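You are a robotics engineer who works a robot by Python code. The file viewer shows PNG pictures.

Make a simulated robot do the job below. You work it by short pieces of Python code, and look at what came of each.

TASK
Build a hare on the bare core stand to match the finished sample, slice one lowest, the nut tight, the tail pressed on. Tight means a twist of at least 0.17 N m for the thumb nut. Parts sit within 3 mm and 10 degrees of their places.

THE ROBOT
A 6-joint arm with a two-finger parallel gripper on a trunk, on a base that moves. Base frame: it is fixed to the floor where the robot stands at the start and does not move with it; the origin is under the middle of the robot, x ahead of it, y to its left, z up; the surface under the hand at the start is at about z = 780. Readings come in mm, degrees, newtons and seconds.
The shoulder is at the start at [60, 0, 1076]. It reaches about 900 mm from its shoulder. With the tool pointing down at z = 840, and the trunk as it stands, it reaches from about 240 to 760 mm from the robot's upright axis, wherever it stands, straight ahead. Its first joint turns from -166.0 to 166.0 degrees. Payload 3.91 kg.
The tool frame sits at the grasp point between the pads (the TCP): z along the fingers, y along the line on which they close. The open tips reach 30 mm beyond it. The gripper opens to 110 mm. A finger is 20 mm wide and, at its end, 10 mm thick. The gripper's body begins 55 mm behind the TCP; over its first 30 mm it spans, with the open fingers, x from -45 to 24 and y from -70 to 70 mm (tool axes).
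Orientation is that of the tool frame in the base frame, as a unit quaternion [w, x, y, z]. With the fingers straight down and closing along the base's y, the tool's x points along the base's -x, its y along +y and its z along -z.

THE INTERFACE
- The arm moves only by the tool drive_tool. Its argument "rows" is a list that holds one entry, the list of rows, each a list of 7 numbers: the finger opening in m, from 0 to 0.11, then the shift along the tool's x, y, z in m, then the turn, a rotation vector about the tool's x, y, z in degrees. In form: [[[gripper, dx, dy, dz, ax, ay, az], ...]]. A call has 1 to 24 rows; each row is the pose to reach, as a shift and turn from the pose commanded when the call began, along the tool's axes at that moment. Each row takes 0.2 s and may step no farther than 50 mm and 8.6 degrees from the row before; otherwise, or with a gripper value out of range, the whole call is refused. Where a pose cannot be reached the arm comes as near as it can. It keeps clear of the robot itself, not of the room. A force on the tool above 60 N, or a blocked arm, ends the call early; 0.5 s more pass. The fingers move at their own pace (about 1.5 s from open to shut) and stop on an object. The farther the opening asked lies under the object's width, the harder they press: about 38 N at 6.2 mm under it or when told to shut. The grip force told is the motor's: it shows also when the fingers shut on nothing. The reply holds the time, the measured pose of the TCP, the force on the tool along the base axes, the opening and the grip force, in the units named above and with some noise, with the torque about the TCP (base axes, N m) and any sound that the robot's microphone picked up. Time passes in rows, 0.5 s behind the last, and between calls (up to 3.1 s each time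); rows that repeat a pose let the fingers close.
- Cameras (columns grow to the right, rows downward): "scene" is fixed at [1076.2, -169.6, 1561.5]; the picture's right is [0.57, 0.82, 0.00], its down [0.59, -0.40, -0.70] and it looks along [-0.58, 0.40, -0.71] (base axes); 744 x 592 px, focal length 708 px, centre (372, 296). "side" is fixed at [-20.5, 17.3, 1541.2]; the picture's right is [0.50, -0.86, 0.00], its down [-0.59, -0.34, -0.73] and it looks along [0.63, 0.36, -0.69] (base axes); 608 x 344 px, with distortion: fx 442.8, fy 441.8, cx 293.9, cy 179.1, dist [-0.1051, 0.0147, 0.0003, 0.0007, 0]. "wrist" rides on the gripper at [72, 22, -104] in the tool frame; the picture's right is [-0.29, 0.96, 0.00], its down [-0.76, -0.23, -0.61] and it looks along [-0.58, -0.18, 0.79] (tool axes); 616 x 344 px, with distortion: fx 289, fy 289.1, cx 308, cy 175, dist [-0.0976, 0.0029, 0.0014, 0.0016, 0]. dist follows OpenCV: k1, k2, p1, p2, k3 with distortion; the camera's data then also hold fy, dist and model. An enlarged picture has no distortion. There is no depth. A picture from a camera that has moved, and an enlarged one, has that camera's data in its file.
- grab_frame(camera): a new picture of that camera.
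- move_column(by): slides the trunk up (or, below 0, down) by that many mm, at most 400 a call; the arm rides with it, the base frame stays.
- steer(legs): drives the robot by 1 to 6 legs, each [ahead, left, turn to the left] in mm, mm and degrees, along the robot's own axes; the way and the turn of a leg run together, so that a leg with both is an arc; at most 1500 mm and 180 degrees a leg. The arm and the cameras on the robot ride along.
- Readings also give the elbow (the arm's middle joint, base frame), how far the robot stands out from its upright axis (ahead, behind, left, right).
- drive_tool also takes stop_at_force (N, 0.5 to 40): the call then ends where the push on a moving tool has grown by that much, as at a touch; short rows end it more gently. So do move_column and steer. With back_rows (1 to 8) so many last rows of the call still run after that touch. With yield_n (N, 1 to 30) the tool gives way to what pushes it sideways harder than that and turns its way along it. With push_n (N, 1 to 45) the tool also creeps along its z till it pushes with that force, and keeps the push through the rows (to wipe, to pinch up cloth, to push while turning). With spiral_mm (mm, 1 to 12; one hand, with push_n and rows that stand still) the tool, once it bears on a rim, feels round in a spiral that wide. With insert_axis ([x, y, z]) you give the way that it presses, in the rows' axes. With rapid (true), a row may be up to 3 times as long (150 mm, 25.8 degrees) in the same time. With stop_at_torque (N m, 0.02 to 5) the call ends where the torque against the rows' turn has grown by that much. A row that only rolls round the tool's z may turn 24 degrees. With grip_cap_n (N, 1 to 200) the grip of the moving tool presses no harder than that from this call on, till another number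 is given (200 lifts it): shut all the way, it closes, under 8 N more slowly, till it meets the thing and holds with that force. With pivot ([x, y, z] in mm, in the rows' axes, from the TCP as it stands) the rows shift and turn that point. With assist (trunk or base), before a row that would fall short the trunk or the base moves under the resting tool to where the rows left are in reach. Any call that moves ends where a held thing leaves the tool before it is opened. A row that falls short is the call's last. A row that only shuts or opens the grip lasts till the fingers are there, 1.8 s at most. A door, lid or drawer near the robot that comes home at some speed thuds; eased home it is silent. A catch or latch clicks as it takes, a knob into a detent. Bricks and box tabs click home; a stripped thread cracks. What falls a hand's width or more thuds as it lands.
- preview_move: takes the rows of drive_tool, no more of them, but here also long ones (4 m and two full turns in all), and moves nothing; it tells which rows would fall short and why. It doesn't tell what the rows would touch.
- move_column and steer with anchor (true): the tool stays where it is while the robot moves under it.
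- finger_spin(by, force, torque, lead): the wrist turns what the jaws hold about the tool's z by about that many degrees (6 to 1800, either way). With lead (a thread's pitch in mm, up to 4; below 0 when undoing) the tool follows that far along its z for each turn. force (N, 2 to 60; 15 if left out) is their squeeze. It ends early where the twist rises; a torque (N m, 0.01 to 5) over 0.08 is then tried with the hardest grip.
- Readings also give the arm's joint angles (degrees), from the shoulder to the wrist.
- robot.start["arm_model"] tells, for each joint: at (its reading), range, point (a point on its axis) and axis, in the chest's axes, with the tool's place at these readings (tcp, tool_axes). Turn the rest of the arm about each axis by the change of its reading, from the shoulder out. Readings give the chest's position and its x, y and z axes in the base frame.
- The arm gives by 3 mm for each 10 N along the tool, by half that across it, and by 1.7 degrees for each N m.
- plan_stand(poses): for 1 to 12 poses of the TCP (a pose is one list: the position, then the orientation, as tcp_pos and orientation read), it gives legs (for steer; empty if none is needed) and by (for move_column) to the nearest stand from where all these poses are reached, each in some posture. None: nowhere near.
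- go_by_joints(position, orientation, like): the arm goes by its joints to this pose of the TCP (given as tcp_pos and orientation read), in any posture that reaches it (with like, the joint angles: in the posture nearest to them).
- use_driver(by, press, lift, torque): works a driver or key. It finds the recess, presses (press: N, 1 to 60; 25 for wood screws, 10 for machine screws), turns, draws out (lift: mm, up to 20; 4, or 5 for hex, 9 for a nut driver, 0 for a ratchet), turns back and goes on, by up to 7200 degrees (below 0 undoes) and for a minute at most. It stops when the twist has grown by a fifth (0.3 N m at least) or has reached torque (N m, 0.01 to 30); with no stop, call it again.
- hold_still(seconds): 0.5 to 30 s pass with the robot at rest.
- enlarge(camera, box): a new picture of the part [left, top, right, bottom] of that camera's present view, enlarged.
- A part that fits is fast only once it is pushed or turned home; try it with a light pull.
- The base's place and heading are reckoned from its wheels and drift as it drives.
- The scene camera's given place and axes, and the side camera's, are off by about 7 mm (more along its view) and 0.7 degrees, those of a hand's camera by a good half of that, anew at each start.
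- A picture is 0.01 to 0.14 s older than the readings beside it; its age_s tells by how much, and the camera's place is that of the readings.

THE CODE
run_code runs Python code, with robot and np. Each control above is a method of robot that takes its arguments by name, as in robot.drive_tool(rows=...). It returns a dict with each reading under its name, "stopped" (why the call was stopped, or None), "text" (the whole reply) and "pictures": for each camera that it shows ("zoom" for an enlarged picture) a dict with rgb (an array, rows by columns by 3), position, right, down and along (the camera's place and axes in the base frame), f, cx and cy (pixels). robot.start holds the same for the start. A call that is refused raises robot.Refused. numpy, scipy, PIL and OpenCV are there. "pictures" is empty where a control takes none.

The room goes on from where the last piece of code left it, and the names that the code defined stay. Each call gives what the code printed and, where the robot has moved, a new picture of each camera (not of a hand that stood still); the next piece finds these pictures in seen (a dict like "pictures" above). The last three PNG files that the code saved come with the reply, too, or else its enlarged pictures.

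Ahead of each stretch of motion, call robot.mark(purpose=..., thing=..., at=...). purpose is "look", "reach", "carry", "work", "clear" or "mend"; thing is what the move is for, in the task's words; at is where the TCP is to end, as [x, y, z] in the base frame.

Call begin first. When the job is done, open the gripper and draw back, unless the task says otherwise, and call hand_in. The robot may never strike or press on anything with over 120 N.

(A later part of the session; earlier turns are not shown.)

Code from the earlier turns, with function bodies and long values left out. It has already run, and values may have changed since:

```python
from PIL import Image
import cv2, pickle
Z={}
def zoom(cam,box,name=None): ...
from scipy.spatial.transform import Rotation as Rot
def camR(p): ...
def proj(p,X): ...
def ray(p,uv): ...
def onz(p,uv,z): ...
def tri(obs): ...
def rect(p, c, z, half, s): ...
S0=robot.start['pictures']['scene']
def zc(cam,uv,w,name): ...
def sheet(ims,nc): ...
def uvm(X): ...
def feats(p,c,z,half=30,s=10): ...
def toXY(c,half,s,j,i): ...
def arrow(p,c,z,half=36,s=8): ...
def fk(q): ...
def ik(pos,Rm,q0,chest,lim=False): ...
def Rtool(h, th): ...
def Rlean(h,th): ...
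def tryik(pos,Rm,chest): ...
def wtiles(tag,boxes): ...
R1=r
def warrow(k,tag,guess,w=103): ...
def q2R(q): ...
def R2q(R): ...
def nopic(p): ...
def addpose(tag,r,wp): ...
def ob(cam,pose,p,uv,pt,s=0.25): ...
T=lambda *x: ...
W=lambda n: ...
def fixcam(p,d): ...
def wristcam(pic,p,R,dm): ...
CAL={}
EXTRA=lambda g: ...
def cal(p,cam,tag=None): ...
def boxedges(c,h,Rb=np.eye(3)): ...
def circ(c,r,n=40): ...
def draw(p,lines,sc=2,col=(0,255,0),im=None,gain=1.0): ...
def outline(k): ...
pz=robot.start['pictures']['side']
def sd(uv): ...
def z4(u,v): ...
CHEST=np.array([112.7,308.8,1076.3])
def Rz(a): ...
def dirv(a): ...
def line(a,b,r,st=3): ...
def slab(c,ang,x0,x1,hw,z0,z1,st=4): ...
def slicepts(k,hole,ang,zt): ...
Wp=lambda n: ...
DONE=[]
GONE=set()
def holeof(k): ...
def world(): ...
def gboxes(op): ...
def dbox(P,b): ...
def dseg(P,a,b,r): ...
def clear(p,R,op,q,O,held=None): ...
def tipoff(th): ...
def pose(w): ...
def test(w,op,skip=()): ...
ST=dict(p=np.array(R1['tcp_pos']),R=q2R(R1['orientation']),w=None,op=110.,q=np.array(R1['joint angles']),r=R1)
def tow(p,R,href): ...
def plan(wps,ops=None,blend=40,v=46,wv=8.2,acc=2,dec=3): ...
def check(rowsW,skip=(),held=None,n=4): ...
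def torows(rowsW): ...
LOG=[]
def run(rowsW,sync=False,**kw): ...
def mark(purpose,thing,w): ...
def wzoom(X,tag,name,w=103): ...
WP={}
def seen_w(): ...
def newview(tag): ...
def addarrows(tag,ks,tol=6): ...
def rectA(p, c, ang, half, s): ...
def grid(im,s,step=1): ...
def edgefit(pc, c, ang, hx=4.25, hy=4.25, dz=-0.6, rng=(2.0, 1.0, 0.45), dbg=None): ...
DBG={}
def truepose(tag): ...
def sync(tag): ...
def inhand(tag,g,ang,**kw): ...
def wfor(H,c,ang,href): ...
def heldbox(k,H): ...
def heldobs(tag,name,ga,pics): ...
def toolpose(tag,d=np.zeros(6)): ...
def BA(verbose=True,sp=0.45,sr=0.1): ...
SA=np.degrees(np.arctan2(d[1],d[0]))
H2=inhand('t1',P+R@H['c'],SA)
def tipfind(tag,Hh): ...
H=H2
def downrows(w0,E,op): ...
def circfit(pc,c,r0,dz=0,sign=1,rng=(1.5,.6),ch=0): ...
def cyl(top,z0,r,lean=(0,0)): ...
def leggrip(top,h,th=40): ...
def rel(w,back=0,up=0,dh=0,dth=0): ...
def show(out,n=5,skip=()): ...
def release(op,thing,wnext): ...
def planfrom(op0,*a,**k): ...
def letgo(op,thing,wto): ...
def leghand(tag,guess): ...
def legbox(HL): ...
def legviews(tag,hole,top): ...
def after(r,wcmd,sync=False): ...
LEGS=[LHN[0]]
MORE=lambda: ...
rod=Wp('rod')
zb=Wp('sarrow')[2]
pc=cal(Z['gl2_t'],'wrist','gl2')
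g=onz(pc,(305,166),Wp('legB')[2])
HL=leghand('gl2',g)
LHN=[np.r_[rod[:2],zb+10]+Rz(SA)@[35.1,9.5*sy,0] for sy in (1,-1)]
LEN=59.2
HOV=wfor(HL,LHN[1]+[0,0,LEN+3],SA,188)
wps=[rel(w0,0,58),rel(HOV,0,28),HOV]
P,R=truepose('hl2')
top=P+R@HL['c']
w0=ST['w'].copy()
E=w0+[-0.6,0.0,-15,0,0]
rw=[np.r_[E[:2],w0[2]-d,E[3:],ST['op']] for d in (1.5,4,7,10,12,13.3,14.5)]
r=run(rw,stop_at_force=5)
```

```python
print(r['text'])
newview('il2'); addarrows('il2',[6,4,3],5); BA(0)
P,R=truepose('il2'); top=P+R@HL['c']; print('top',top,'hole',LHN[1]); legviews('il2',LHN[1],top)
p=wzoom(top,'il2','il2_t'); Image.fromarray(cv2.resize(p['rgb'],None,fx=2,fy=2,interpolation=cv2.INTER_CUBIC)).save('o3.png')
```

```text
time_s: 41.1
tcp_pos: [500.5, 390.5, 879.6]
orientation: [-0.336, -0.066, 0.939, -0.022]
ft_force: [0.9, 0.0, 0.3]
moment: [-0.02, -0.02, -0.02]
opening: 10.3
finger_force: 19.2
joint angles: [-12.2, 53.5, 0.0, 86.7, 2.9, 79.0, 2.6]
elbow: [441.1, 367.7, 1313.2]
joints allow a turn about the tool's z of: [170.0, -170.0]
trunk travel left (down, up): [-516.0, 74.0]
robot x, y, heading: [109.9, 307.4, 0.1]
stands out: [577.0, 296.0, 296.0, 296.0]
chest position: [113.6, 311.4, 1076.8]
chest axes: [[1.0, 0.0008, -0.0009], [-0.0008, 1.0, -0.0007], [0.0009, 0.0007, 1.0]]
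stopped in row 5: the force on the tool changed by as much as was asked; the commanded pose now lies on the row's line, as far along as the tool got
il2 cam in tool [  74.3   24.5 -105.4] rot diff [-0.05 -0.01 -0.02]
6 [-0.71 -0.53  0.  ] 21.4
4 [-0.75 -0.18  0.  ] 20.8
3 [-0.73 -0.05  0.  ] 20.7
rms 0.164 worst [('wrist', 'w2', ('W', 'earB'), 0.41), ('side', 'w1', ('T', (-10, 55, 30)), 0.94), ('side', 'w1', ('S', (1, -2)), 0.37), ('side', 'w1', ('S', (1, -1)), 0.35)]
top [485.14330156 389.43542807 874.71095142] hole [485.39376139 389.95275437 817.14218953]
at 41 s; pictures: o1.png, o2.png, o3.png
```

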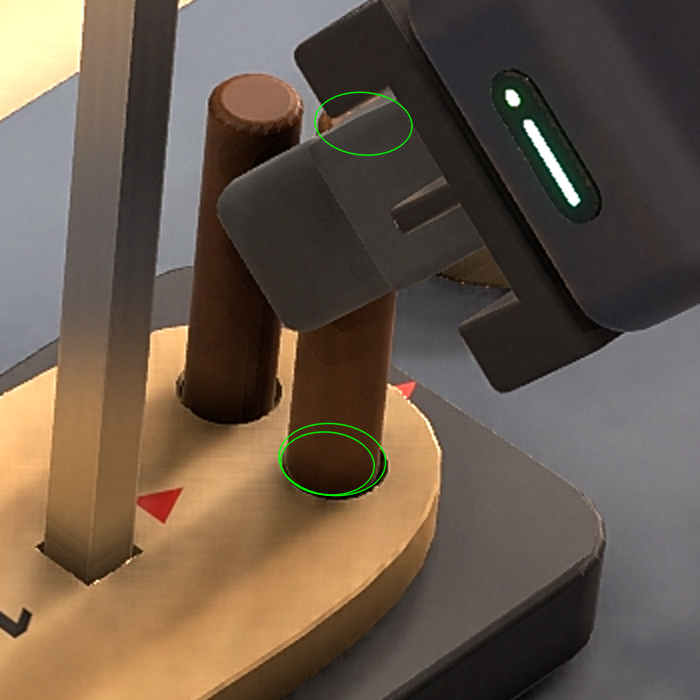

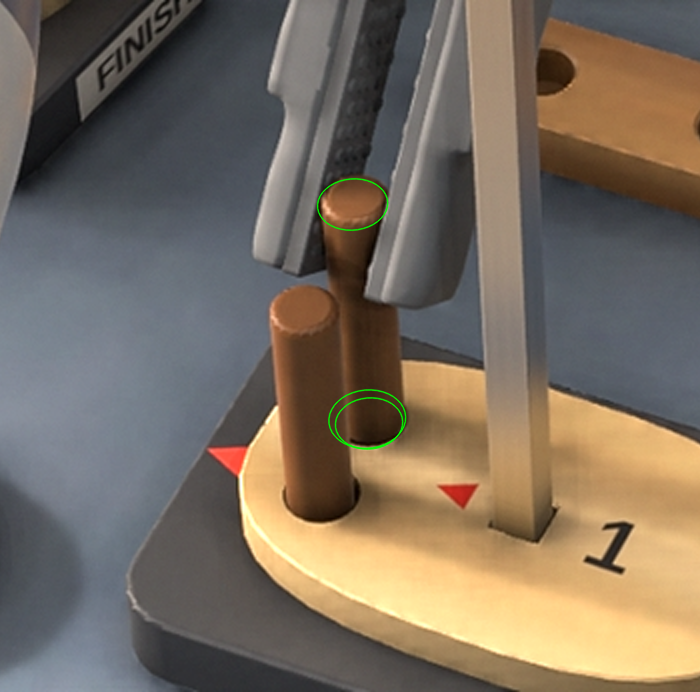

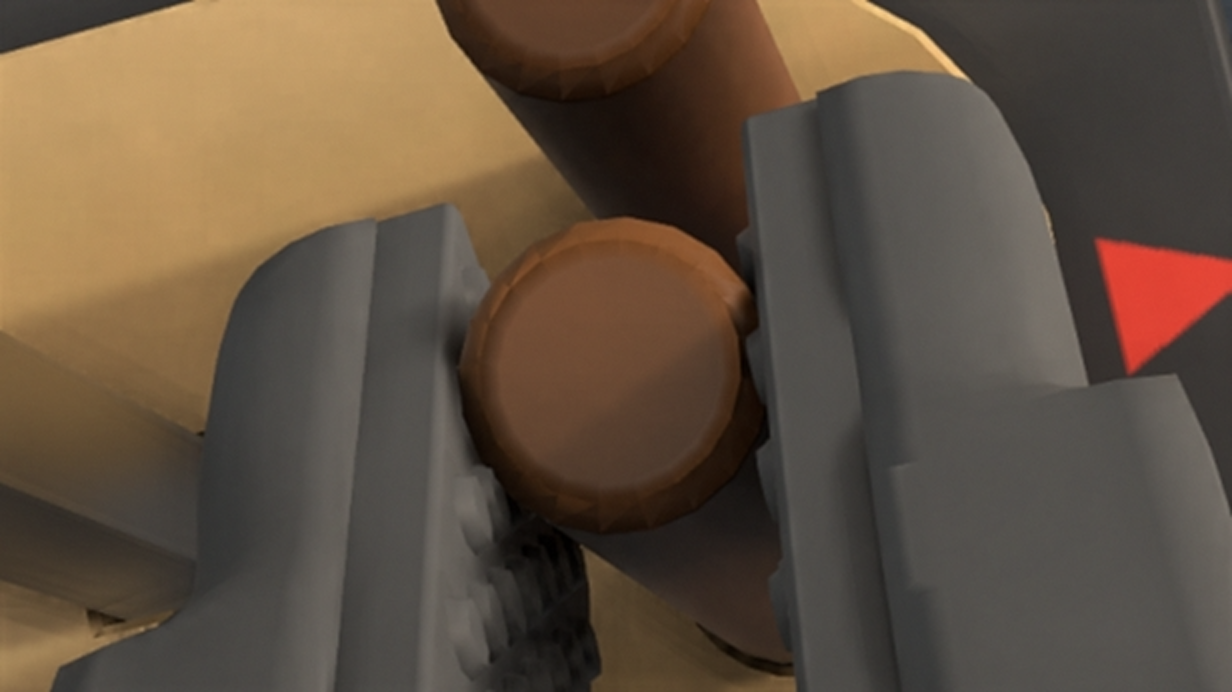

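```python
sync('il2'); w0=ST['w'].copy()
E=w0+[-0.2,0.3,0,0,0]
rw=[np.r_[E[:2],w0[2]-d,E[3:],ST['op']] for d in (1,2.5,4.5,6.5,8,9,10)]
r=run(rw,stop_at_force=9)
```

```text
sync shift [0.25 0.79 0.24] [ 0.01 -0.03 -0.  ]
t 42.6 tip [488.8 390.5 841.4 188.   39.4] err [-0.8  0.3  0.9] [0.17 0.06 0.  ] F [-0.4, 0.6, 2.6] M [0.05, 0.06, -0.05] op 10.3 19.7 chest [113.6, 311.5, 1076.9]
at 43 s; pictures: scene, wrist, side
```

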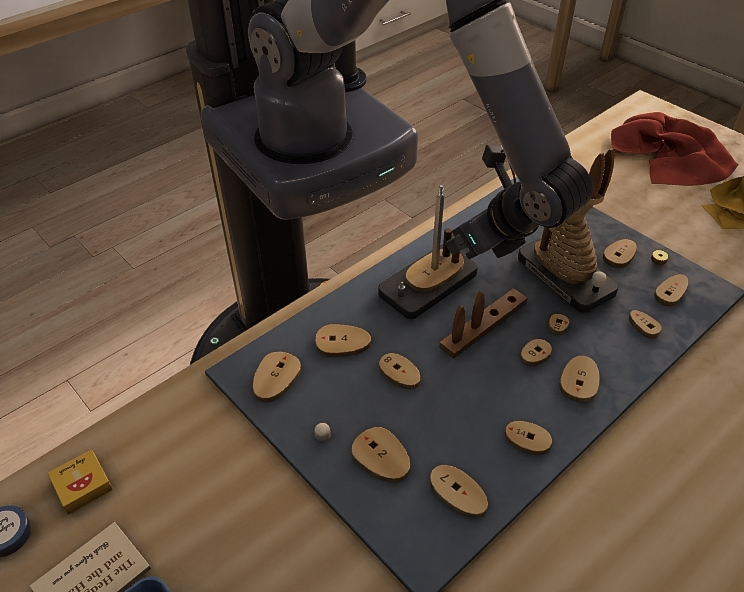

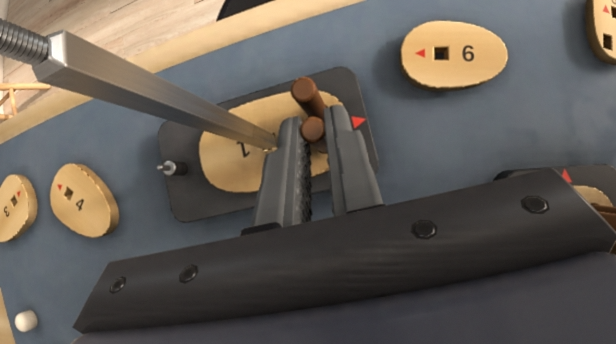

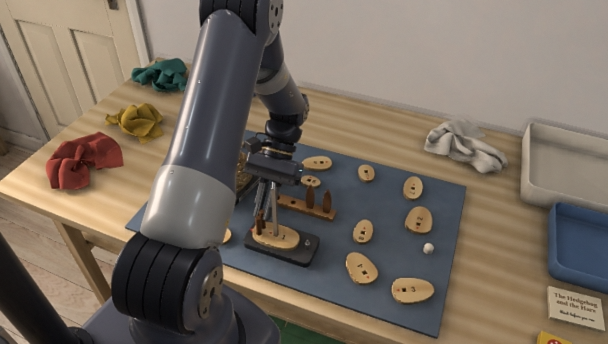

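```python
LEGS.append(LHN[1])
SL={k:outline(k) for k in range(1,16)}; zt=CAL['zt'][0]; zm=zt-10
HO={}
def fitholes():
    for k in range(2,16):
        s=SL[k]; p=cal(Z[f'sc{k}'],'scene'); c,a,ds,md,n=edgefit(p,np.r_[s['mu']+s['xh']*s['a'],zt],s['ang'],rng=(2.0,1.2,.6,.4),dbg=k)
        HO[k]=(c,a); loc=Rz(a).T@(np.r_[CAL[('A',k)],zt]-c)
        xh=(c[:2]-s['mu'])@s['a']; print(k,c.round(1),'ang %.1f (outline %.1f) size %.2f n %d'%(a,s['ang'],ds,n),'arrow',loc[:2].round(1),'yh %.1f'%((c[:2]-s['mu'])@s['b']),'widest %.1f'%(s['xw']-xh),'w %.1f front %.1f back %.1f'%(s['w'],s['front']-xh,s['back']-xh))
        s['xh']=xh
fitholes()
Image.fromarray(sheet([cv2.resize(DBG[k],(300,300)) for k in range(2,16)],5)).save('o1.png')
```

```text
2 [678.3 106.2 799.2] ang -171.3 (outline -171.4) size 0.07 n 59 arrow [12.7 -0.1] yh -0.1 widest -3.1 w 57.8 front 22.8 back -56.8
3 [501.1  72.7 799.2] ang 124.5 (outline 123.7) size 0.11 n 57 arrow [12.7  0. ] yh 0.4 widest -0.2 w 56.8 front 22.7 back -58.9
4 [499.6 157.2 799.2] ang -125.0 (outline -125.0) size 0.13 n 46 arrow [12.6 -0.1] yh -0.4 widest -2.8 w 53.7 front 23.8 back -54.7
5 [754.3 388.9 799.2] ang -56.2 (outline -55.9) size 0.08 n 57 arrow [12.4  0.1] yh 0.0 widest -1.9 w 49.7 front 25.3 back -49.4
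6 [432.5 469.1 799.2] ang -97.8 (outline -97.9) size 0.08 n 52 arrow [12.4 -0.1] yh -0.2 widest -1.6 w 45.7 front 25.5 back -42.6
7 [781.6 155.2 799.2] ang 11.1 (outline 11.4) size 0.08 n 54 arrow [12.4  0.2] yh 0.2 widest 0.9 w 43.9 front 43.9 back -34.7
8 [593.7 203.  799.2] ang 10.7 (outline 10.8) size 0.09 n 57 arrow [12.4  0.2] yh 0.1 widest 1.2 w 39.8 front 38.9 back -26.7
9 [679.7 384.5 799.2] ang -84.9 (outline -84.5) size 0.08 n 57 arrow [-0.7  9.4] yh -0.1 widest 1.4 w 33.8 front 29.1 back -19.5
10 [657.8 447.  799.2] ang -58.7 (outline -58.4) size 0.08 n 58 arrow [-0.7  9.5] yh 0.0 widest 1.5 w 27.8 front 20.4 back -13.5
11 [739.2 548.1 799.2] ang 177.5 (outline 177.9) size 0.07 n 55 arrow [25.6  0.1] yh -0.4 widest 2.4 w 29.7 front 35.6 back -14.9
12 [709.1 622.8 799.2] ang 101.4 (outline 102.0) size 0.05 n 53 arrow [25.7  0.3] yh 0.0 widest 3.3 w 35.8 front 52.4 back -18.4
13 [606.  626.9 799.2] ang 102.1 (outline 102.4) size 0.05 n 60 arrow [25.7  0.4] yh -0.0 widest 2.5 w 41.7 front 44.4 back -22.1
14 [779.3 276.8 799.2] ang -149.7 (outline -149.1) size 0.09 n 58 arrow [25.5  0.1] yh -0.2 widest 0.5 w 39.7 front 31.7 back -26.8
15 [411.2 600.4 799.2] ang 164.7 (outline 165.2) size 0.40 n 52 arrow [-0.8  9.9] yh -0.5 widest -3.2 w 39.4 front 19.0 back -36.3
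at 43 s; pictures: o1.png
```

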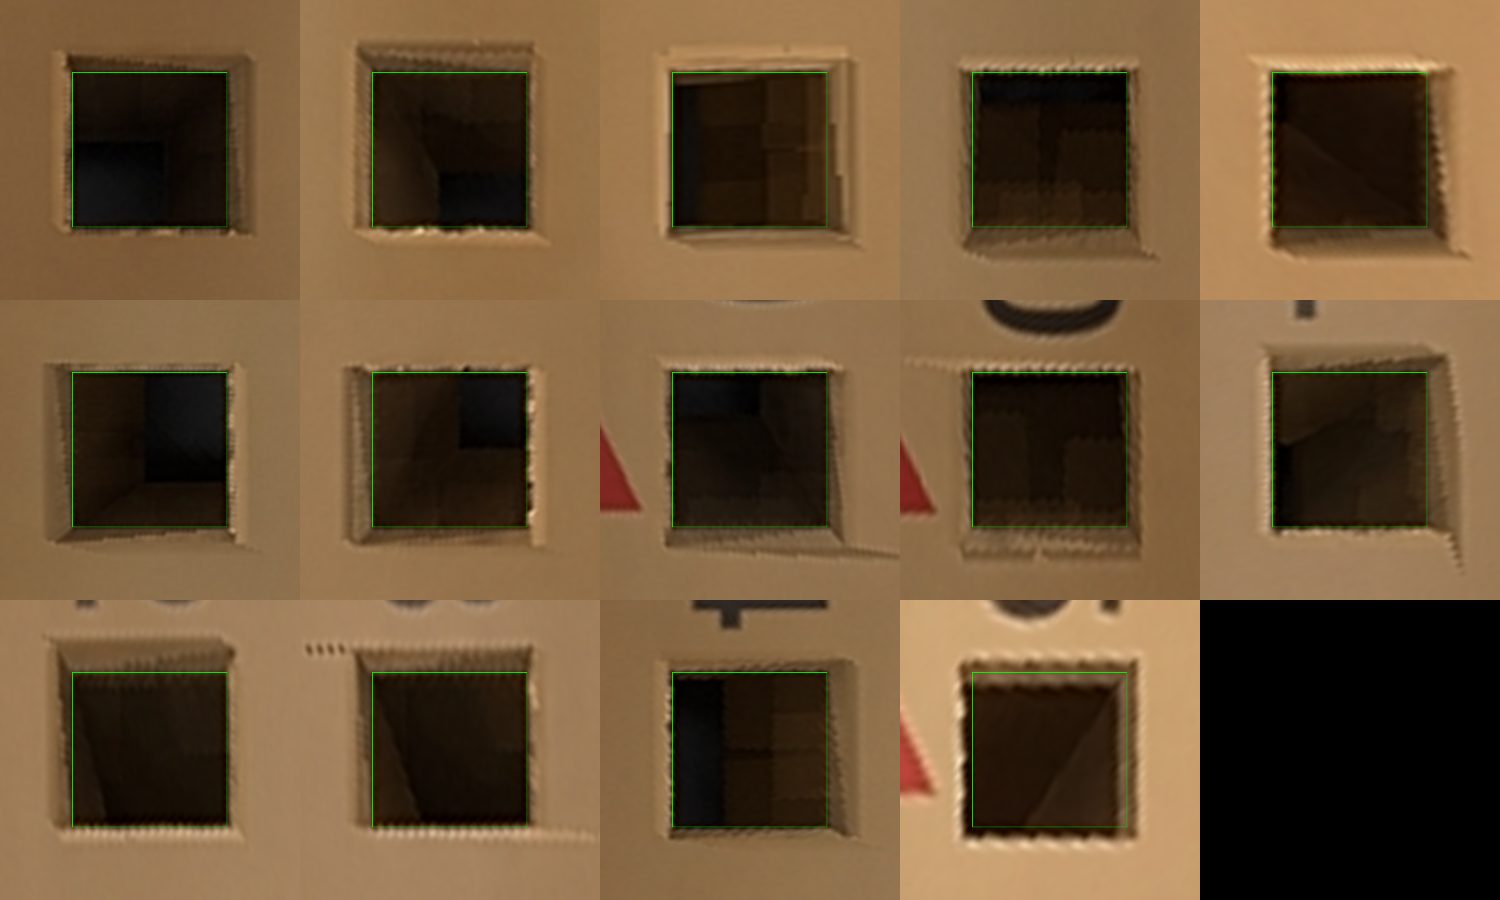

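```python
def holeof(k): return HO[k][0][:2] if k in HO else SL[k]['mu']+SL[k]['xh']*SL[k]['a']
def gripw(k,mode,th,href,off=None):
    c,a=HO[k]; s=SL[k]
    if off is None: off=0.5*(s['xw']-s['xh'])
    h=a+(0 if mode=='B' else 180); h=href+(h-href+180)%360-180
    return np.r_[c[:2]+off*dirv(a)[:2],CAL['zt'][0]-10+1.4,h,th]
w0=ST['w'].copy(); c1=rel(w0,28,45)
G=gripw(2,'B',40,188); print(G)
sv=dict(ST); ST.update(w=c1,op=19)
wps=[[575,300,905,188,36],rel(G,-8,42,0,-3),G]
rw=plan(wps,[50,70,70],blend=[100,30],acc=1,dec=3.5); check(rw,n=6)
ST.update(sv)
```

```text
[679.89619959 106.42007647 790.58266318 188.70455841  40.        ]
10 rows; q end [ 16.  90.   0.  18. -16. 109. -24.] max dq/row 11.0 min|J6| 87.0 mat/f1:1.4 s2/f2:6.1 earB/f1:17.9 rod/f2:26.6 s7/motor:34.0 earA/f1:34.2
at 43 s; pictures: none, as the robot has not moved
```

```python
NAME={1:'one',2:'two',3:'three',4:'four',5:'five',6:'six',7:'seven',8:'eight',9:'nine',10:'ten',11:'eleven',12:'twelve',13:'thirteen',14:'fourteen',15:'fifteen'}
def grasp(k,rw,G,squeeze=5.5):
    global H
    mark('reach','slice '+NAME[k],G); r=run(np.r_[rw,[[*G,SL[k]['w']-squeeze]]])
    if r['stopped']: return
    tag=f'g{k}'; newview(tag)
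    addarrows(tag,[j for j in range(k+1,16) if visible(tag,j)],3)
    P,R=truepose(tag); c,a=HO[k]
    H=inhand(tag,c,a)
    return r
def visible(tag,j):
    uv=proj(cal(WP[tag],'wrist',tag),np.r_[CAL[('A',j)],CAL['zt'][0]])
    P,R=truepose(tag); cp=cal(WP[tag],'wrist',tag); 
    if (np.r_[CAL[('A',j)],799]-cp['position'])@cp['along']<50: return False
    return 10<uv[0]<606 and 8<uv[1]<(262-(uv[0]-110)*0.21)-8
r=letgo(19,'second leg',c1)
rw=plan(wps,[50,70,70],blend=[100,30],acc=1,dec=3.5)
r=grasp(2,rw,G)
zc('scene',proj(cal(S0,'scene'),[478,370,835]),124,'g2_sc')
```

```text
t 43.9 tip [517.6 393.9 885.1 188.   39.6] err [ 0.4 -0.  -0.5] [-0.21  0.25  0.01] F [0.0, -0.6, 0.3] M [0.01, 0.0, -0.01] op 18.4 0.0 chest [113.6, 311.4, 1076.8] 
t 48.1 tip [678.8 108.5 790.  188.6  40.2] err [-0.9  1.9 -0.6] [ 0.18  0.26 -0.11] F [0.2, 1.0, -0.1] M [-0.01, 0.01, -0.03] op 56.8 22.8 chest [113.5, 309.3, 1076.6] 
g2 cam in tool [  73.4   21.3 -106.4] rot diff [-0.16  0.08  0.15]
10 skip None
hole [677.78 108.12 799.18] ang -171.26 size 0.13 res 0.023 52 in tool [-3.31 -0.09 23.73]
at 48 s; pictures: scene, wrist, side, 192_zoom.png, 193_zoom.png, 194_zoom.png
```

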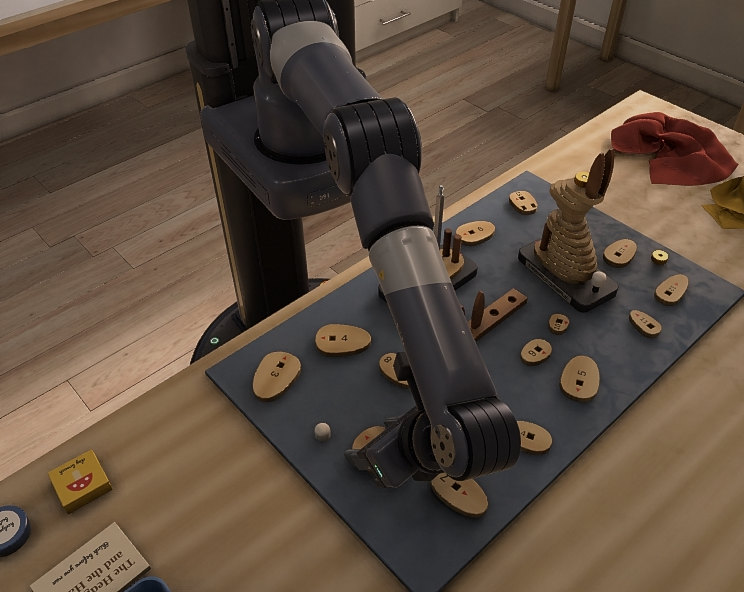

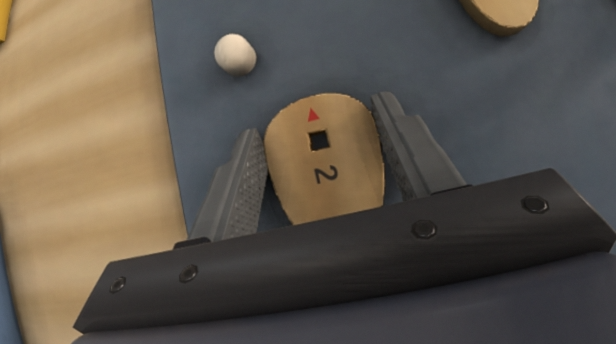

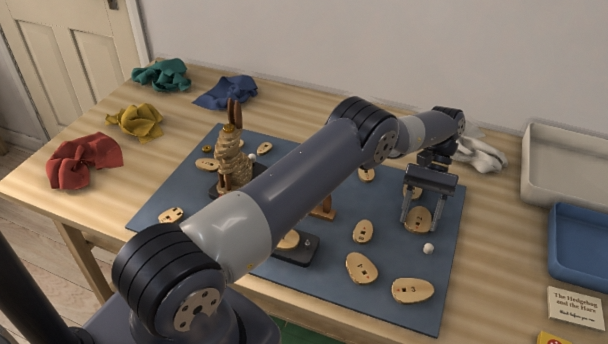

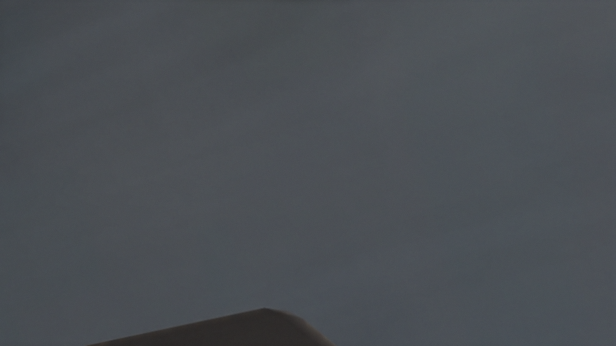

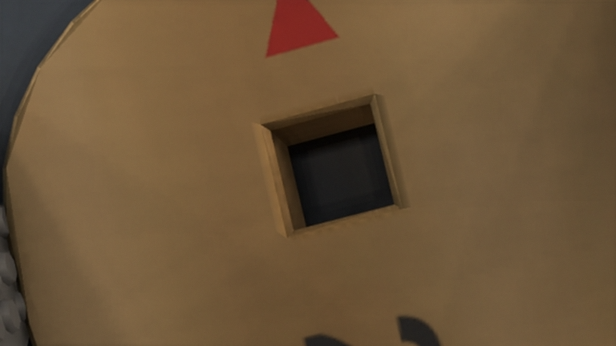

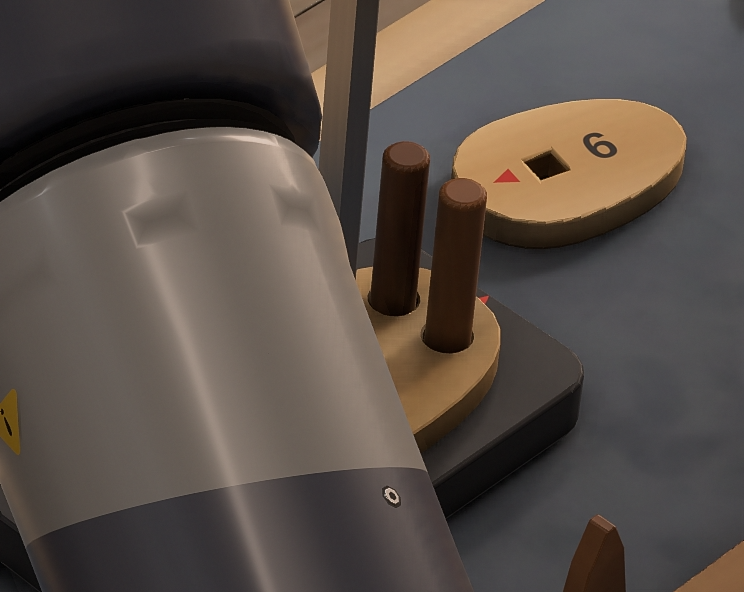

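```python
def softsync(g=0.4):
    dp=(ST['pe']-ST['p'])*g; dr=Rot.from_matrix(ST['Rm']@ST['R'].T).as_rotvec()*g
    p=ST['p']+dp; R=Rot.from_rotvec(dr).as_matrix()@ST['R']; ST.update(p=p,R=R,w=tow(p,R,ST['w'][3]))
def carryplan(k,href,mids,lift=55,blend=None,**kw):
    global rod,zb,TH
    rod=Wp('rod'); zb=Wp('sarrow')[2]
    TH=wfor(H,rod+[0,0,8],SA,href); w0=ST['w'].copy()
    wps=[rel(w0,0,lift)]+[np.array(m,float) for m in mids]+[rel(TH,0,34),TH]
    rw=plan(wps,blend=blend or [35]+[150]*len(mids)+[20],dec=3.5,**kw)
    check(rw,held=heldbox(k,H),n=7,skip=(('held','mat'),('held','rod'),('f1','mat'),('f2','mat')))
    # held slice against the rod on the way in
    pre=[w for w in rw if np.linalg.norm(w[:2]-TH[:2])>1.0]; O={'rod':world()['rod']}
    print('held-rod on the way',round(min(clear(*pose(w),w[5],ST['q'],O,heldbox(k,H))[('held','rod')] for w in np.r_[pre,(np.array(pre)[1:]+np.array(pre)[:-1])/2]),1),'last rows',[(round(float(np.linalg.norm(w[:2]-TH[:2])),1),round(float(w[2]-TH[2]),1)) for w in rw[-5:]])
    return rw
GONE.add(2); softsync()
rw=carryplan(2,98,[[575,200,935,150,40]],lift=40)
```

```text
15 rows; q end [ 17.  26.   0. 110.  39.  69.  43.] max dq/row 10.0 min|J6| 69.0 s7/held:17.1 rod/f2:23.5 tail/held:24.3 mat/f1b:30.2 s8/held:64.0 earB/f1:82.5 s14/rail:100.9
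held-rod on the way 21.1 last rows [(53.1, 13.7), (25.8, 24.2), (5.2, 30.6), (0.0, 11.2), (0.0, 0.0)]
at 48 s; pictures: none, as the robot has not moved
```

```python
def carryplan(k,href,mids,lift=55,blend=None,depth=8,**kw):
    global rod,zb,TH
    rod=Wp('rod'); zb=Wp('sarrow')[2]
    TH=wfor(H,rod+[0,0,depth],SA,href); w0=ST['w'].copy()
    wps=[rel(w0,0,lift)]+[np.array(m,float) for m in mids]+[rel(TH,0,36),rel(TH,0,18)]
    rw=plan(wps,blend=blend or [35]+[150]*len(mids)+[20],dec=2.5,**kw)
    rw=np.r_[rw,[np.r_[rel(TH,0,u),ST['op']] for u in (9,3,0)]]
    check(rw,held=heldbox(k,H),n=7,skip=(('held','mat'),('held','rod'),('f1','mat'),('f2','mat')))
    pre=[w for w in rw if np.linalg.norm(w[:2]-TH[:2])>1.0]; O={'rod':world()['rod']}
    print('held-rod on the way',round(min(clear(*pose(w),w[5],ST['q'],O,heldbox(k,H))[('held','rod')] for w in np.r_[pre,(np.array(pre)[1:]+np.array(pre)[:-1])/2]),1),'last rows',[(round(float(np.linalg.norm(w[:2]-TH[:2])),1),round(float(w[2]-TH[2]),1)) for w in rw[-7:]])
    return rw
def tipfind(tag,Hh):
    pc=cal(Z[tag+'_h'],'wrist',tag); P,R=truepose(tag); c=P+R@Hh['c']; zr=Wp('rod')[2]
    cc=onz(pc,proj(pc,c-[0,0,.6]),zr); ang=np.degrees(np.arctan2(*(R@Hh['R'][:,0])[[1,0]]))
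    s=30; im=rectA(pc,cc,ang,7,s); g=cv2.GaussianBlur(im[...,2].astype(np.float32),(0,0),1.5)
    n=g.shape[0]; j,i=np.meshgrid(np.arange(n),np.arange(n)); x=-(i-(n-1)/2)/s; y=-(j-(n-1)/2)/s
    sc=(pc['position'][2]-zr)/(pc['position'][2]-c[2]); ins=(abs(x)<4.25*sc-.25)&(abs(y)<4.25*sc-.25)
    # matched filter: disc of radius 1.96 against the ring round it, only inside the hole
    kx=np.hypot(*np.meshgrid(*[np.arange(-75,76)/s]*2)); kd=((kx<1.9)&(kx>1.3)).astype(np.float32); kr=((kx>2.03)&(kx<2.4)).astype(np.float32)
    f=lambda a,k:cv2.filter2D(a.astype(np.float32),-1,k,borderType=cv2.BORDER_CONSTANT)
    nd,nr=f(ins,kd),f(ins,kr); S=(f(g*ins,kd)/(nd+1)-f(g*ins,kr)/(nr+1))*np.minimum(1,nr/kr.sum()/0.3)*np.minimum(1,nd/kd.sum()/0.25)
    ii,jj=np.unravel_index(cv2.GaussianBlur(S,(0,0),2).argmax(),S.shape)
    t=cc+Rz(ang)@[x[ii,jj],y[ii,jj],0]; im=im.copy(); cv2.circle(im,(int(jj),int(ii)),int(1.96*s),(0,255,0),1); DBG['tip']=im
    print('tip',t.round(2),'score',round(float(S[ii,jj])),'seen %.2f'%(nd[ii,jj]/kd.sum()),'tip-hole',(t-c).round(2))
    return t,proj(pc,t),c
def carry(k,rw,split=None):
    mark('carry','slice '+NAME[k],wfor(H,[rod[0],rod[1],zb+10*k],SA,TH[3]))
    if len(rw)>24:
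        n=split or len(rw)-24
        r=run(rw[:n])
        if r['stopped']: return
        rw=rw[n:]
    r=run(rw)
    if r['stopped']: return
    return look(k)
def look(k,sfx=''):
    global H2,TIP,CH,ANG
    tag=f't{k}'+sfx; newview(tag)
    addarrows(tag,[j for j in range(k+1,16) if visible(tag,j)],3)
    P,R=truepose(tag); a0=np.degrees(np.arctan2(*(R@H['R'][:,0])[[1,0]]))
    H2=inhand(tag,P+R@H['c'],a0); ANG=np.degrees(np.arctan2(*(R@H2['R'][:,0])[[1,0]]))
    TIP,uv,CH=tipfind(tag,H2)
    Image.fromarray(np.concatenate([cv2.resize(DBG['a'],(420,420)),DBG['tip']],1)).save('o1.png')
rw=carryplan(2,98,[[575,200,935,150,40]],lift=40)
carry(2,rw)
```

```text
17 rows; q end [ 17.  26.   0. 110.  39.  69.  43.] max dq/row 10.0 min|J6| 69.0 s7/held:17.1 rod/f2:23.5 tail/held:24.3 mat/f1b:30.4 s8/held:64.0 earB/f1:82.5 s14/rail:101.0
held-rod on the way 21.7 last rows [(48.4, 16.9), (20.6, 27.9), (2.0, 32.4), (0.0, 18.0), (0.0, 9.0), (0.0, 3.0), (0.0, 0.0)]
t 51.8 tip [480.  352.1 969.6  97.8  40.1] err [-0.9 -0.7 -0. ] [-0.23  0.17  0.04] F [0.1, 0.1, 0.1] M [-0.02, 0.0, -0.03] op 56.8 22.8 chest [113.0, 308.5, 1075.6] 
t2 cam in tool [  76.4   22.3 -103.5] rot diff [-0.03  0.14  0.08]
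5 [ 0.28 -0.38  0.  ] 21.0
6 [-0.11 -0.11  0.  ] 21.2
9 [ 0.1  -0.31  0.  ] 21.1
10 [ 0.11 -0.25  0.  ] 21.1
hole [479.56 353.86 978.86] ang 97.79 size 0.11 res 0.025 48 in tool [-3.36 -0.13 23.68]
tip [480.41 353.83 970.77] score 159 seen 1.00 tip-hole [ 0.85 -0.03 -8.09]
at 52 s; pictures: scene, wrist, side, o1.png
```

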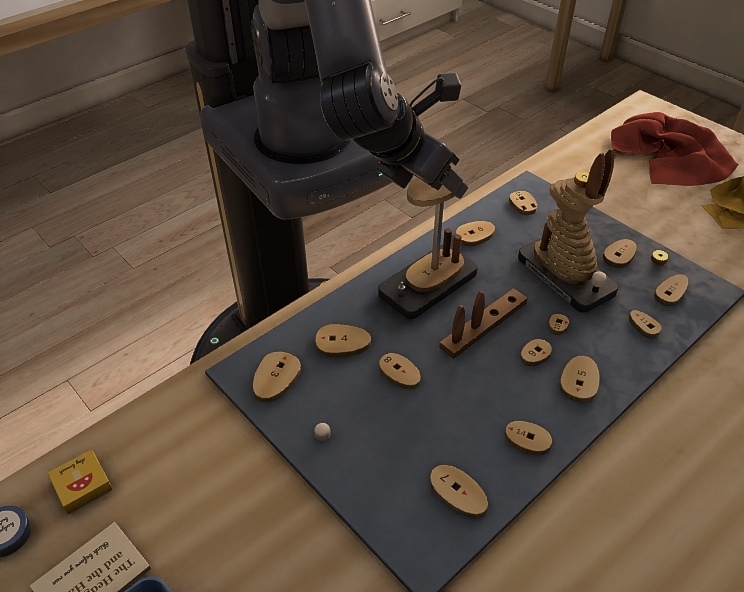

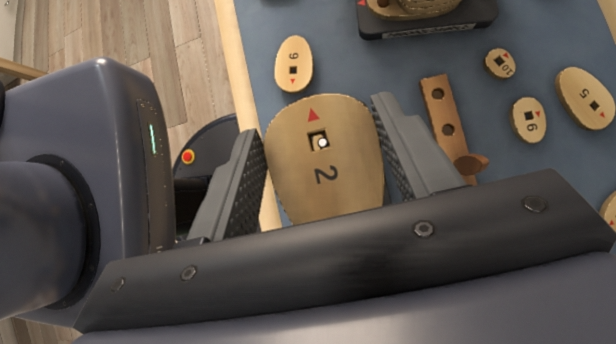

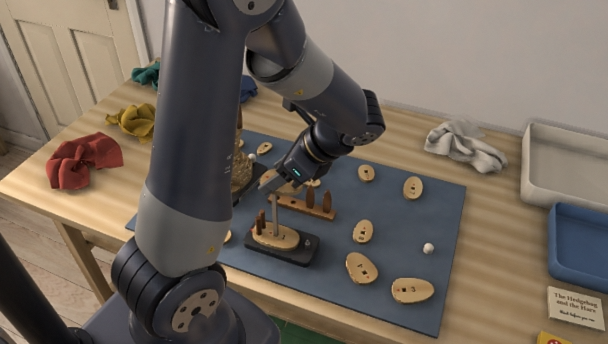

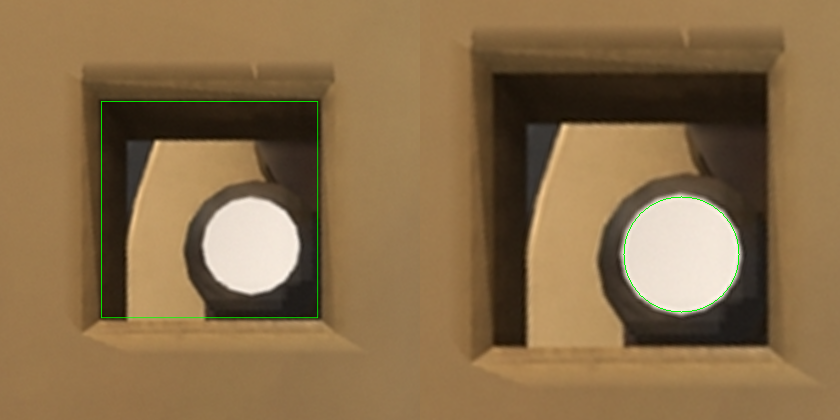

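```python
def down(k,F=8,over=1.2,gain=1.0):
    w0=ST['w'].copy(); D=CH[2]-(zb+10*k)+over
    E=w0+np.r_[gain*(TIP-CH)[:2],-D,SA-ANG,0]
    d=[2.,5.,9.]
    while D-d[-1]>16: d.append(d[-1]+10)
    d=[x for x in d if x<D-1]
    d+=[x for x in (D-6,D-3,D-1.5) if x>d[-1]+0.7]+[D]
    rw=np.array([np.r_[E[:2],w0[2]-x,E[3:],ST['op']] for x in d])
    check(rw,skip=('stand','mat')+tuple((f,f's{j}') for j in DONE for f in('f1','f2')),n=5)
    r=run(rw,stop_at_force=F)
    top=ST['pe']+ST['Rm']@H2['c']; print('slice top',top.round(1),'wanted',round(zb+10*k,1))
    return r
r=down(2)
zc('side',proj(cal(pz,'side'),[481,353,830]),101,'d2_sd'); zc('scene',proj(cal(S0,'scene'),[481,353,830]),124,'d2_sc')
```

```text
20 rows; q end [ 17.  51.   0. 110.  49.  51.  23.] max dq/row 2.0 min|J6| 51.0 rod/cam:14.1 s1/f2b:19.7 leg0/f2:20.2 leg1/f1:21.3 pin/motor:26.8
t 58.8 tip [480.4 353.2 817.8  97.7  40.2] err [-1.4  0.3  1.1] [-0.07  0.02 -0.19] F [-1.0, 3.6, 3.8] M [0.03, -0.09, 0.03] op 56.8 22.0 chest [113.0, 308.6, 1075.7] 
slice top [480.1 354.1 826.9] wanted 827.2
at 59 s; pictures: scene, wrist, side, 205_zoom.png, 206_zoom.png
```

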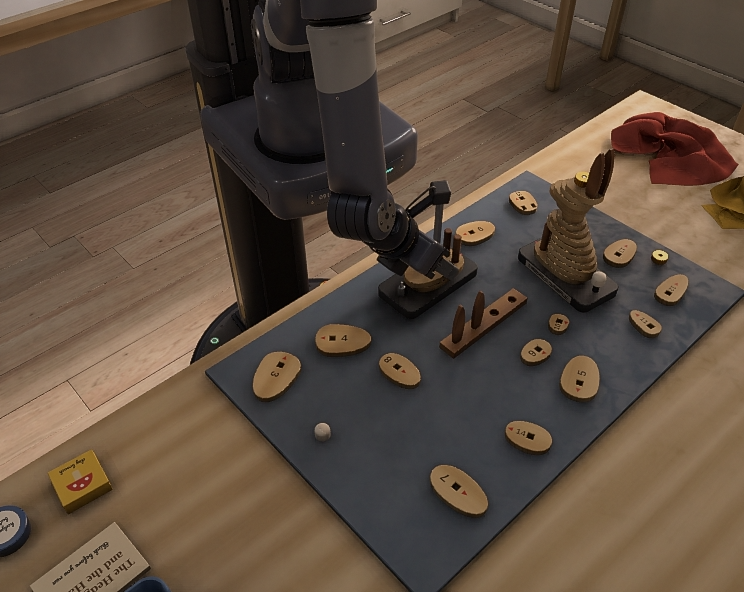

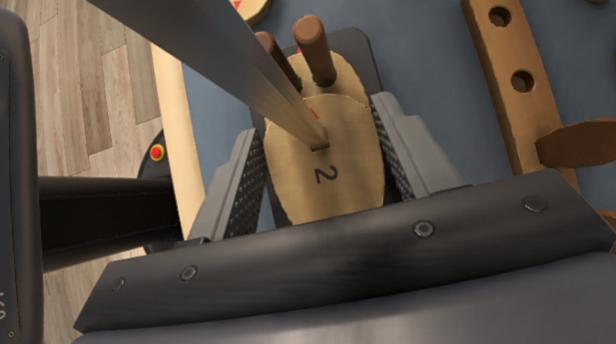

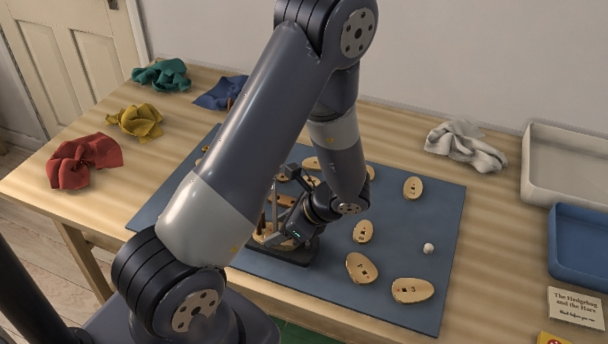

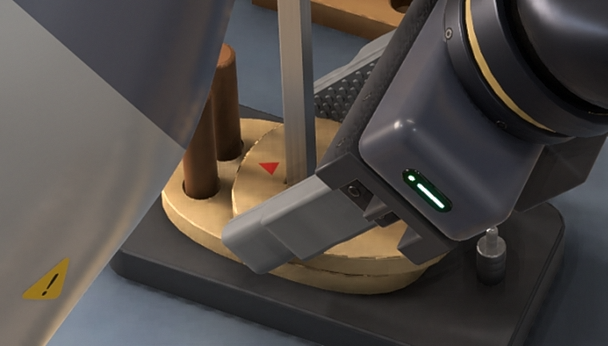

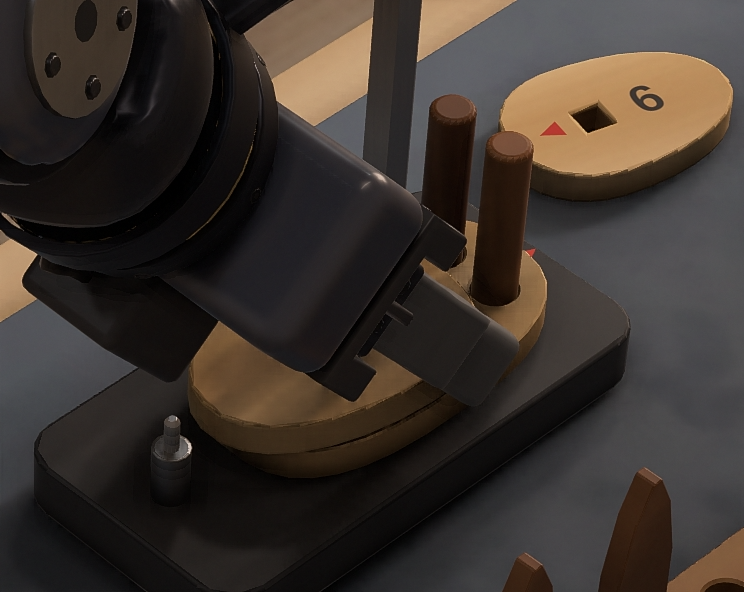

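```python
def nextpick(kdone,k,mode,th,href,mids,back=30,up=35,go=True,opx=12,pre=(0,40),blend=None,split=None):
    global G
    if kdone not in DONE: DONE.append(kdone)
    op=SL[kdone]['w']+10; w0=ST['w'].copy(); c1=rel(w0,back,up)
    G=gripw(k,mode,th,href); op2=SL[k]['w']+opx
    sv=dict(ST); ST['op']=op; print('clear:',end=' '); check(planfrom(op,[c1],[op]),n=5,skip=('stand',)+tuple((f,f's{j}') for j in DONE for f in('f1','f2')))
    ST.update(w=c1,op=op)
    wps=[np.array(m,float) for m in mids]+[rel(G,pre[0],pre[1]),G]
    ops=[op2]*len(wps)
    rw=plan(wps,ops,blend=blend or [120]*len(mids)+[26],acc=1,dec=3.5); print('reach:',end=' '); check(rw,n=7,skip=(('f1','mat'),('f2','mat')))
    ST.update(sv)
    if not go: return
    letgo(op,'slice '+NAME[kdone],c1); softsync()
    rw=plan(wps,ops,blend=blend or [120]*len(mids)+[26],acc=1,dec=3.5)
    if len(rw)>23:
        n=split or len(rw)-23; mark('reach','slice '+NAME[k],G); r=run(rw[:n]); rw=rw[n:]
        if r['stopped']: return r
    r=grasp(k,rw,G); GONE.add(k); softsync(); return r
nextpick(2,3,'B',40,120,[[495,200,875,110,40]],go=False)
```

```text
clear: 3 rows; q end [ 21.  45.   0. 109.  43.  57.  27.] max dq/row 3.0 min|J6| 52.0 s2/f2b:16.5 rod/cam:19.3 s1/f2b:25.9 leg0/f2:28.8 leg1/f1:30.0
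reach: 9 rows; q end [41. 69.  0. 67.  9. 84. 10.] max dq/row 7.0 min|J6| 58.0 s3/f1:6.0 mat/f1b:21.6 s4/f1:28.9 s2/f1:30.0 rod/f1:38.4 s1/f1:39.2 pin/f1:39.6
at 59 s; pictures: none, as the robot has not moved
```

```python
r=nextpick(2,3,'B',40,120,[[495,200,875,110,40]])
rw=carryplan(3,98,[[490,220,960,108,40]],lift=45)
```

```text
clear: 3 rows; q end [ 21.  45.   0. 109.  43.  57.  27.] max dq/row 3.0 min|J6| 52.0 s2/f2b:16.5 rod/cam:19.3 s1/f2b:25.9 leg0/f2:28.8 leg1/f1:30.0
reach: 9 rows; q end [41. 69.  0. 67.  9. 84. 10.] max dq/row 7.0 min|J6| 58.0 s3/f1:6.0 mat/f1b:21.6 s4/f1:28.9 s2/f1:30.0 rod/f1:38.4 s1/f1:39.2 pin/f1:39.6
t 61.2 tip [485.4 322.7 850.6  97.7  40.2] err [-0.6 -0.4 -1.2] [-0.07  0.02 -0.19] F [0.9, 0.6, 0.5] M [0.01, 0.02, -0.02] op 67.7 0.0 chest [113.2, 308.4, 1075.6] 
t 64.5 tip [501.6  72.  790.8 124.4  40.1] err [ 0.6 -0.7  0.2] [ 0.    0.19 -0.11] F [-0.8, -0.2, 2.2] M [0.01, 0.01, -0.02] op 54.8 20.5 chest [114.0, 308.6, 1075.6] 
g3 cam in tool [  73.3   23.  -103.1] rot diff [ 0.03  0.1  -0.1 ]
9 skip None
14 skip None
hole [500.97  73.1  799.18] ang 123.87 size 0.23 res 0.017 46 in tool [-3.8   0.06 24.07]
14 rows; q end [ 17.  26.   0. 110.  39.  69.  43.] max dq/row 6.0 min|J6| 69.0 rod/f1:23.0 s4/held:23.3 mat/f1b:30.0 tail/rail:59.2 s8/f1:97.9 leg1/held:101.2 leg0/held:101.3
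held-rod on the way 23.8 last rows [(68.3, 12.3), (28.7, 26.0), (2.0, 31.3), (0.0, 18.0), (0.0, 9.0), (0.0, 3.0), (0.0, 0.0)]
at 65 s; pictures: scene, wrist, side, 211_zoom.png, 212_zoom.png, 213_zoom.png
```

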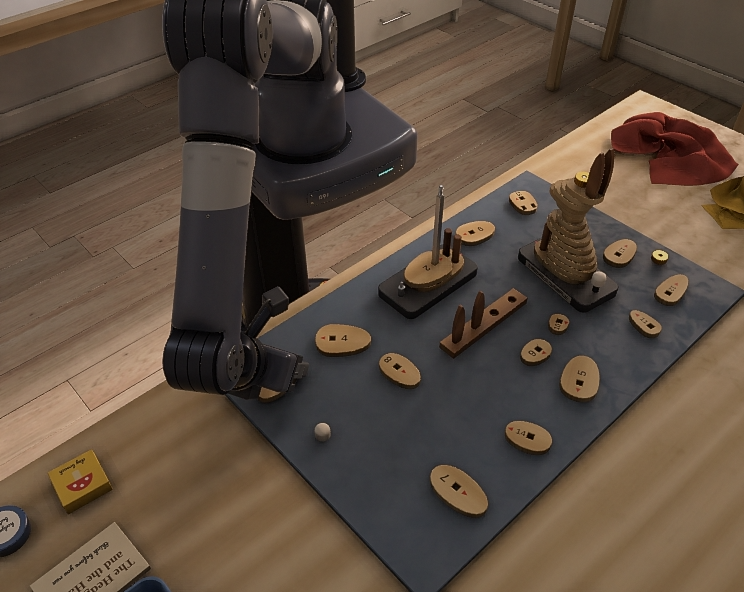

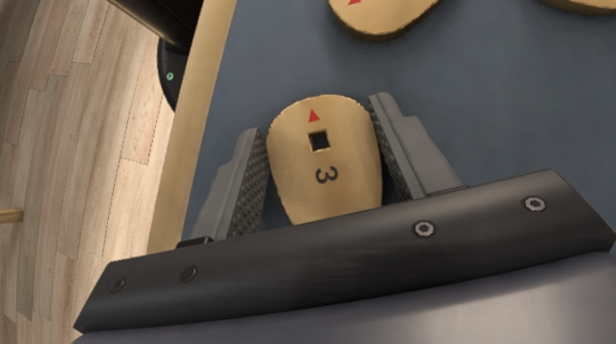

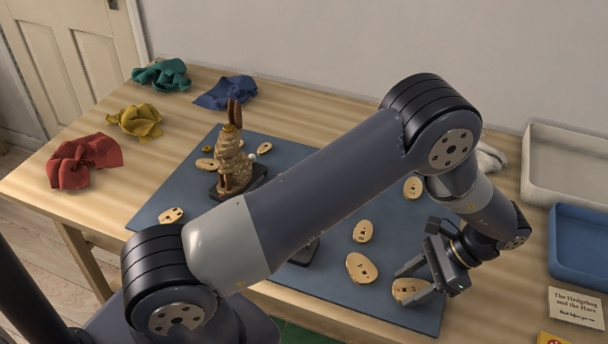

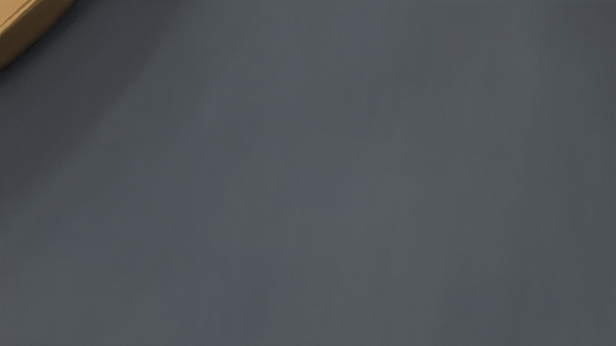

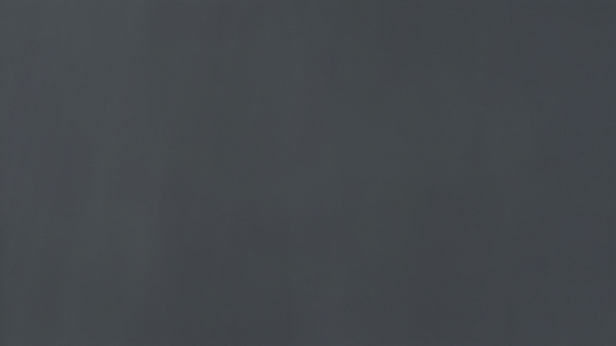

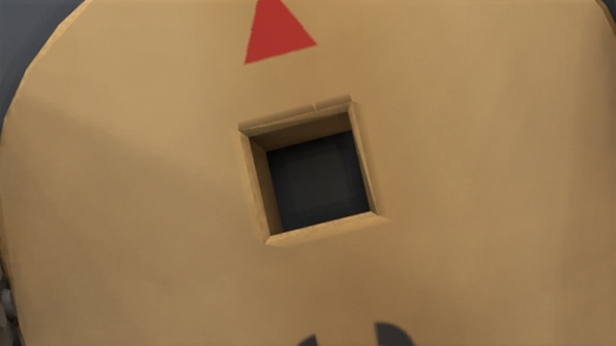

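```python
def visible(tag,j):
    cp=cal(WP[tag],'wrist',tag); X=np.r_[CAL[('A',j)],CAL['zt'][0]]; d=X-cp['position']
    if d@cp['along']/np.linalg.norm(d)<0.55: return False
    uv=proj(cp,X)
    return 10<uv[0]<606 and 8<uv[1]<(262-(uv[0]-110)*0.21)-8
def okdown(k,**kw):
    off=(TIP-CH)[:2]
    if np.linalg.norm(off)<2.2 and abs(ANG-SA)<2.5 and np.linalg.norm((TIP-rod)[:2])<2.0: return down(k,**kw)
    print('NOT going down',off,ANG)
carry(3,rw); r=okdown(3)
```

```text
t 67.6 tip [479.8 353.1 969.3  98.8  40.4] err [-1.  -0.1 -0.9] [ 0.23 -0.    0.29] F [-0.4, 0.4, -1.2] M [0.02, 0.0, 0.01] op 54.8 20.2 chest [112.4, 309.1, 1075.8] 
t3 cam in tool [  74.4   22.3 -104.1] rot diff [-0.09  0.04  0.02]
5 [0.01 1.41 0.  ] 21.0
6 [-0.09  1.01  0.  ] 21.0
9 [-0.07  1.26  0.  ] 21.3
10 [-0.08  1.32  0.  ] 21.1
hole [479.44 354.3  977.84] ang 98.22 size 0.1 res 0.021 53 in tool [-3.93 -0.08 23.95]
tip [480.53 354.98 970.77] score 164 seen 1.00 tip-hole [ 1.09  0.68 -7.07]
19 rows; q end [ 16.  49.   0. 111.  48.  52.  24.] max dq/row 2.0 min|J6| 52.0 rod/f2:18.8 leg0/f2:19.3 leg1/f1:20.3 s2/f2b:21.3 s1/f1b:31.3
t 74.1 tip [481.5 352.9 828.5  98.1  40.4] err [-0.4 -1.   0.1] [ 0.23  0.07 -0.11] F [-0.5, 0.2, -1.1] M [-0.01, 0.02, 0.01] op 54.8 20.3 chest [112.6, 309.1, 1075.8] 
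slice top [481.3 353.5 837.1] wanted 837.2
at 74 s; pictures: scene, wrist, side, o1.png
```

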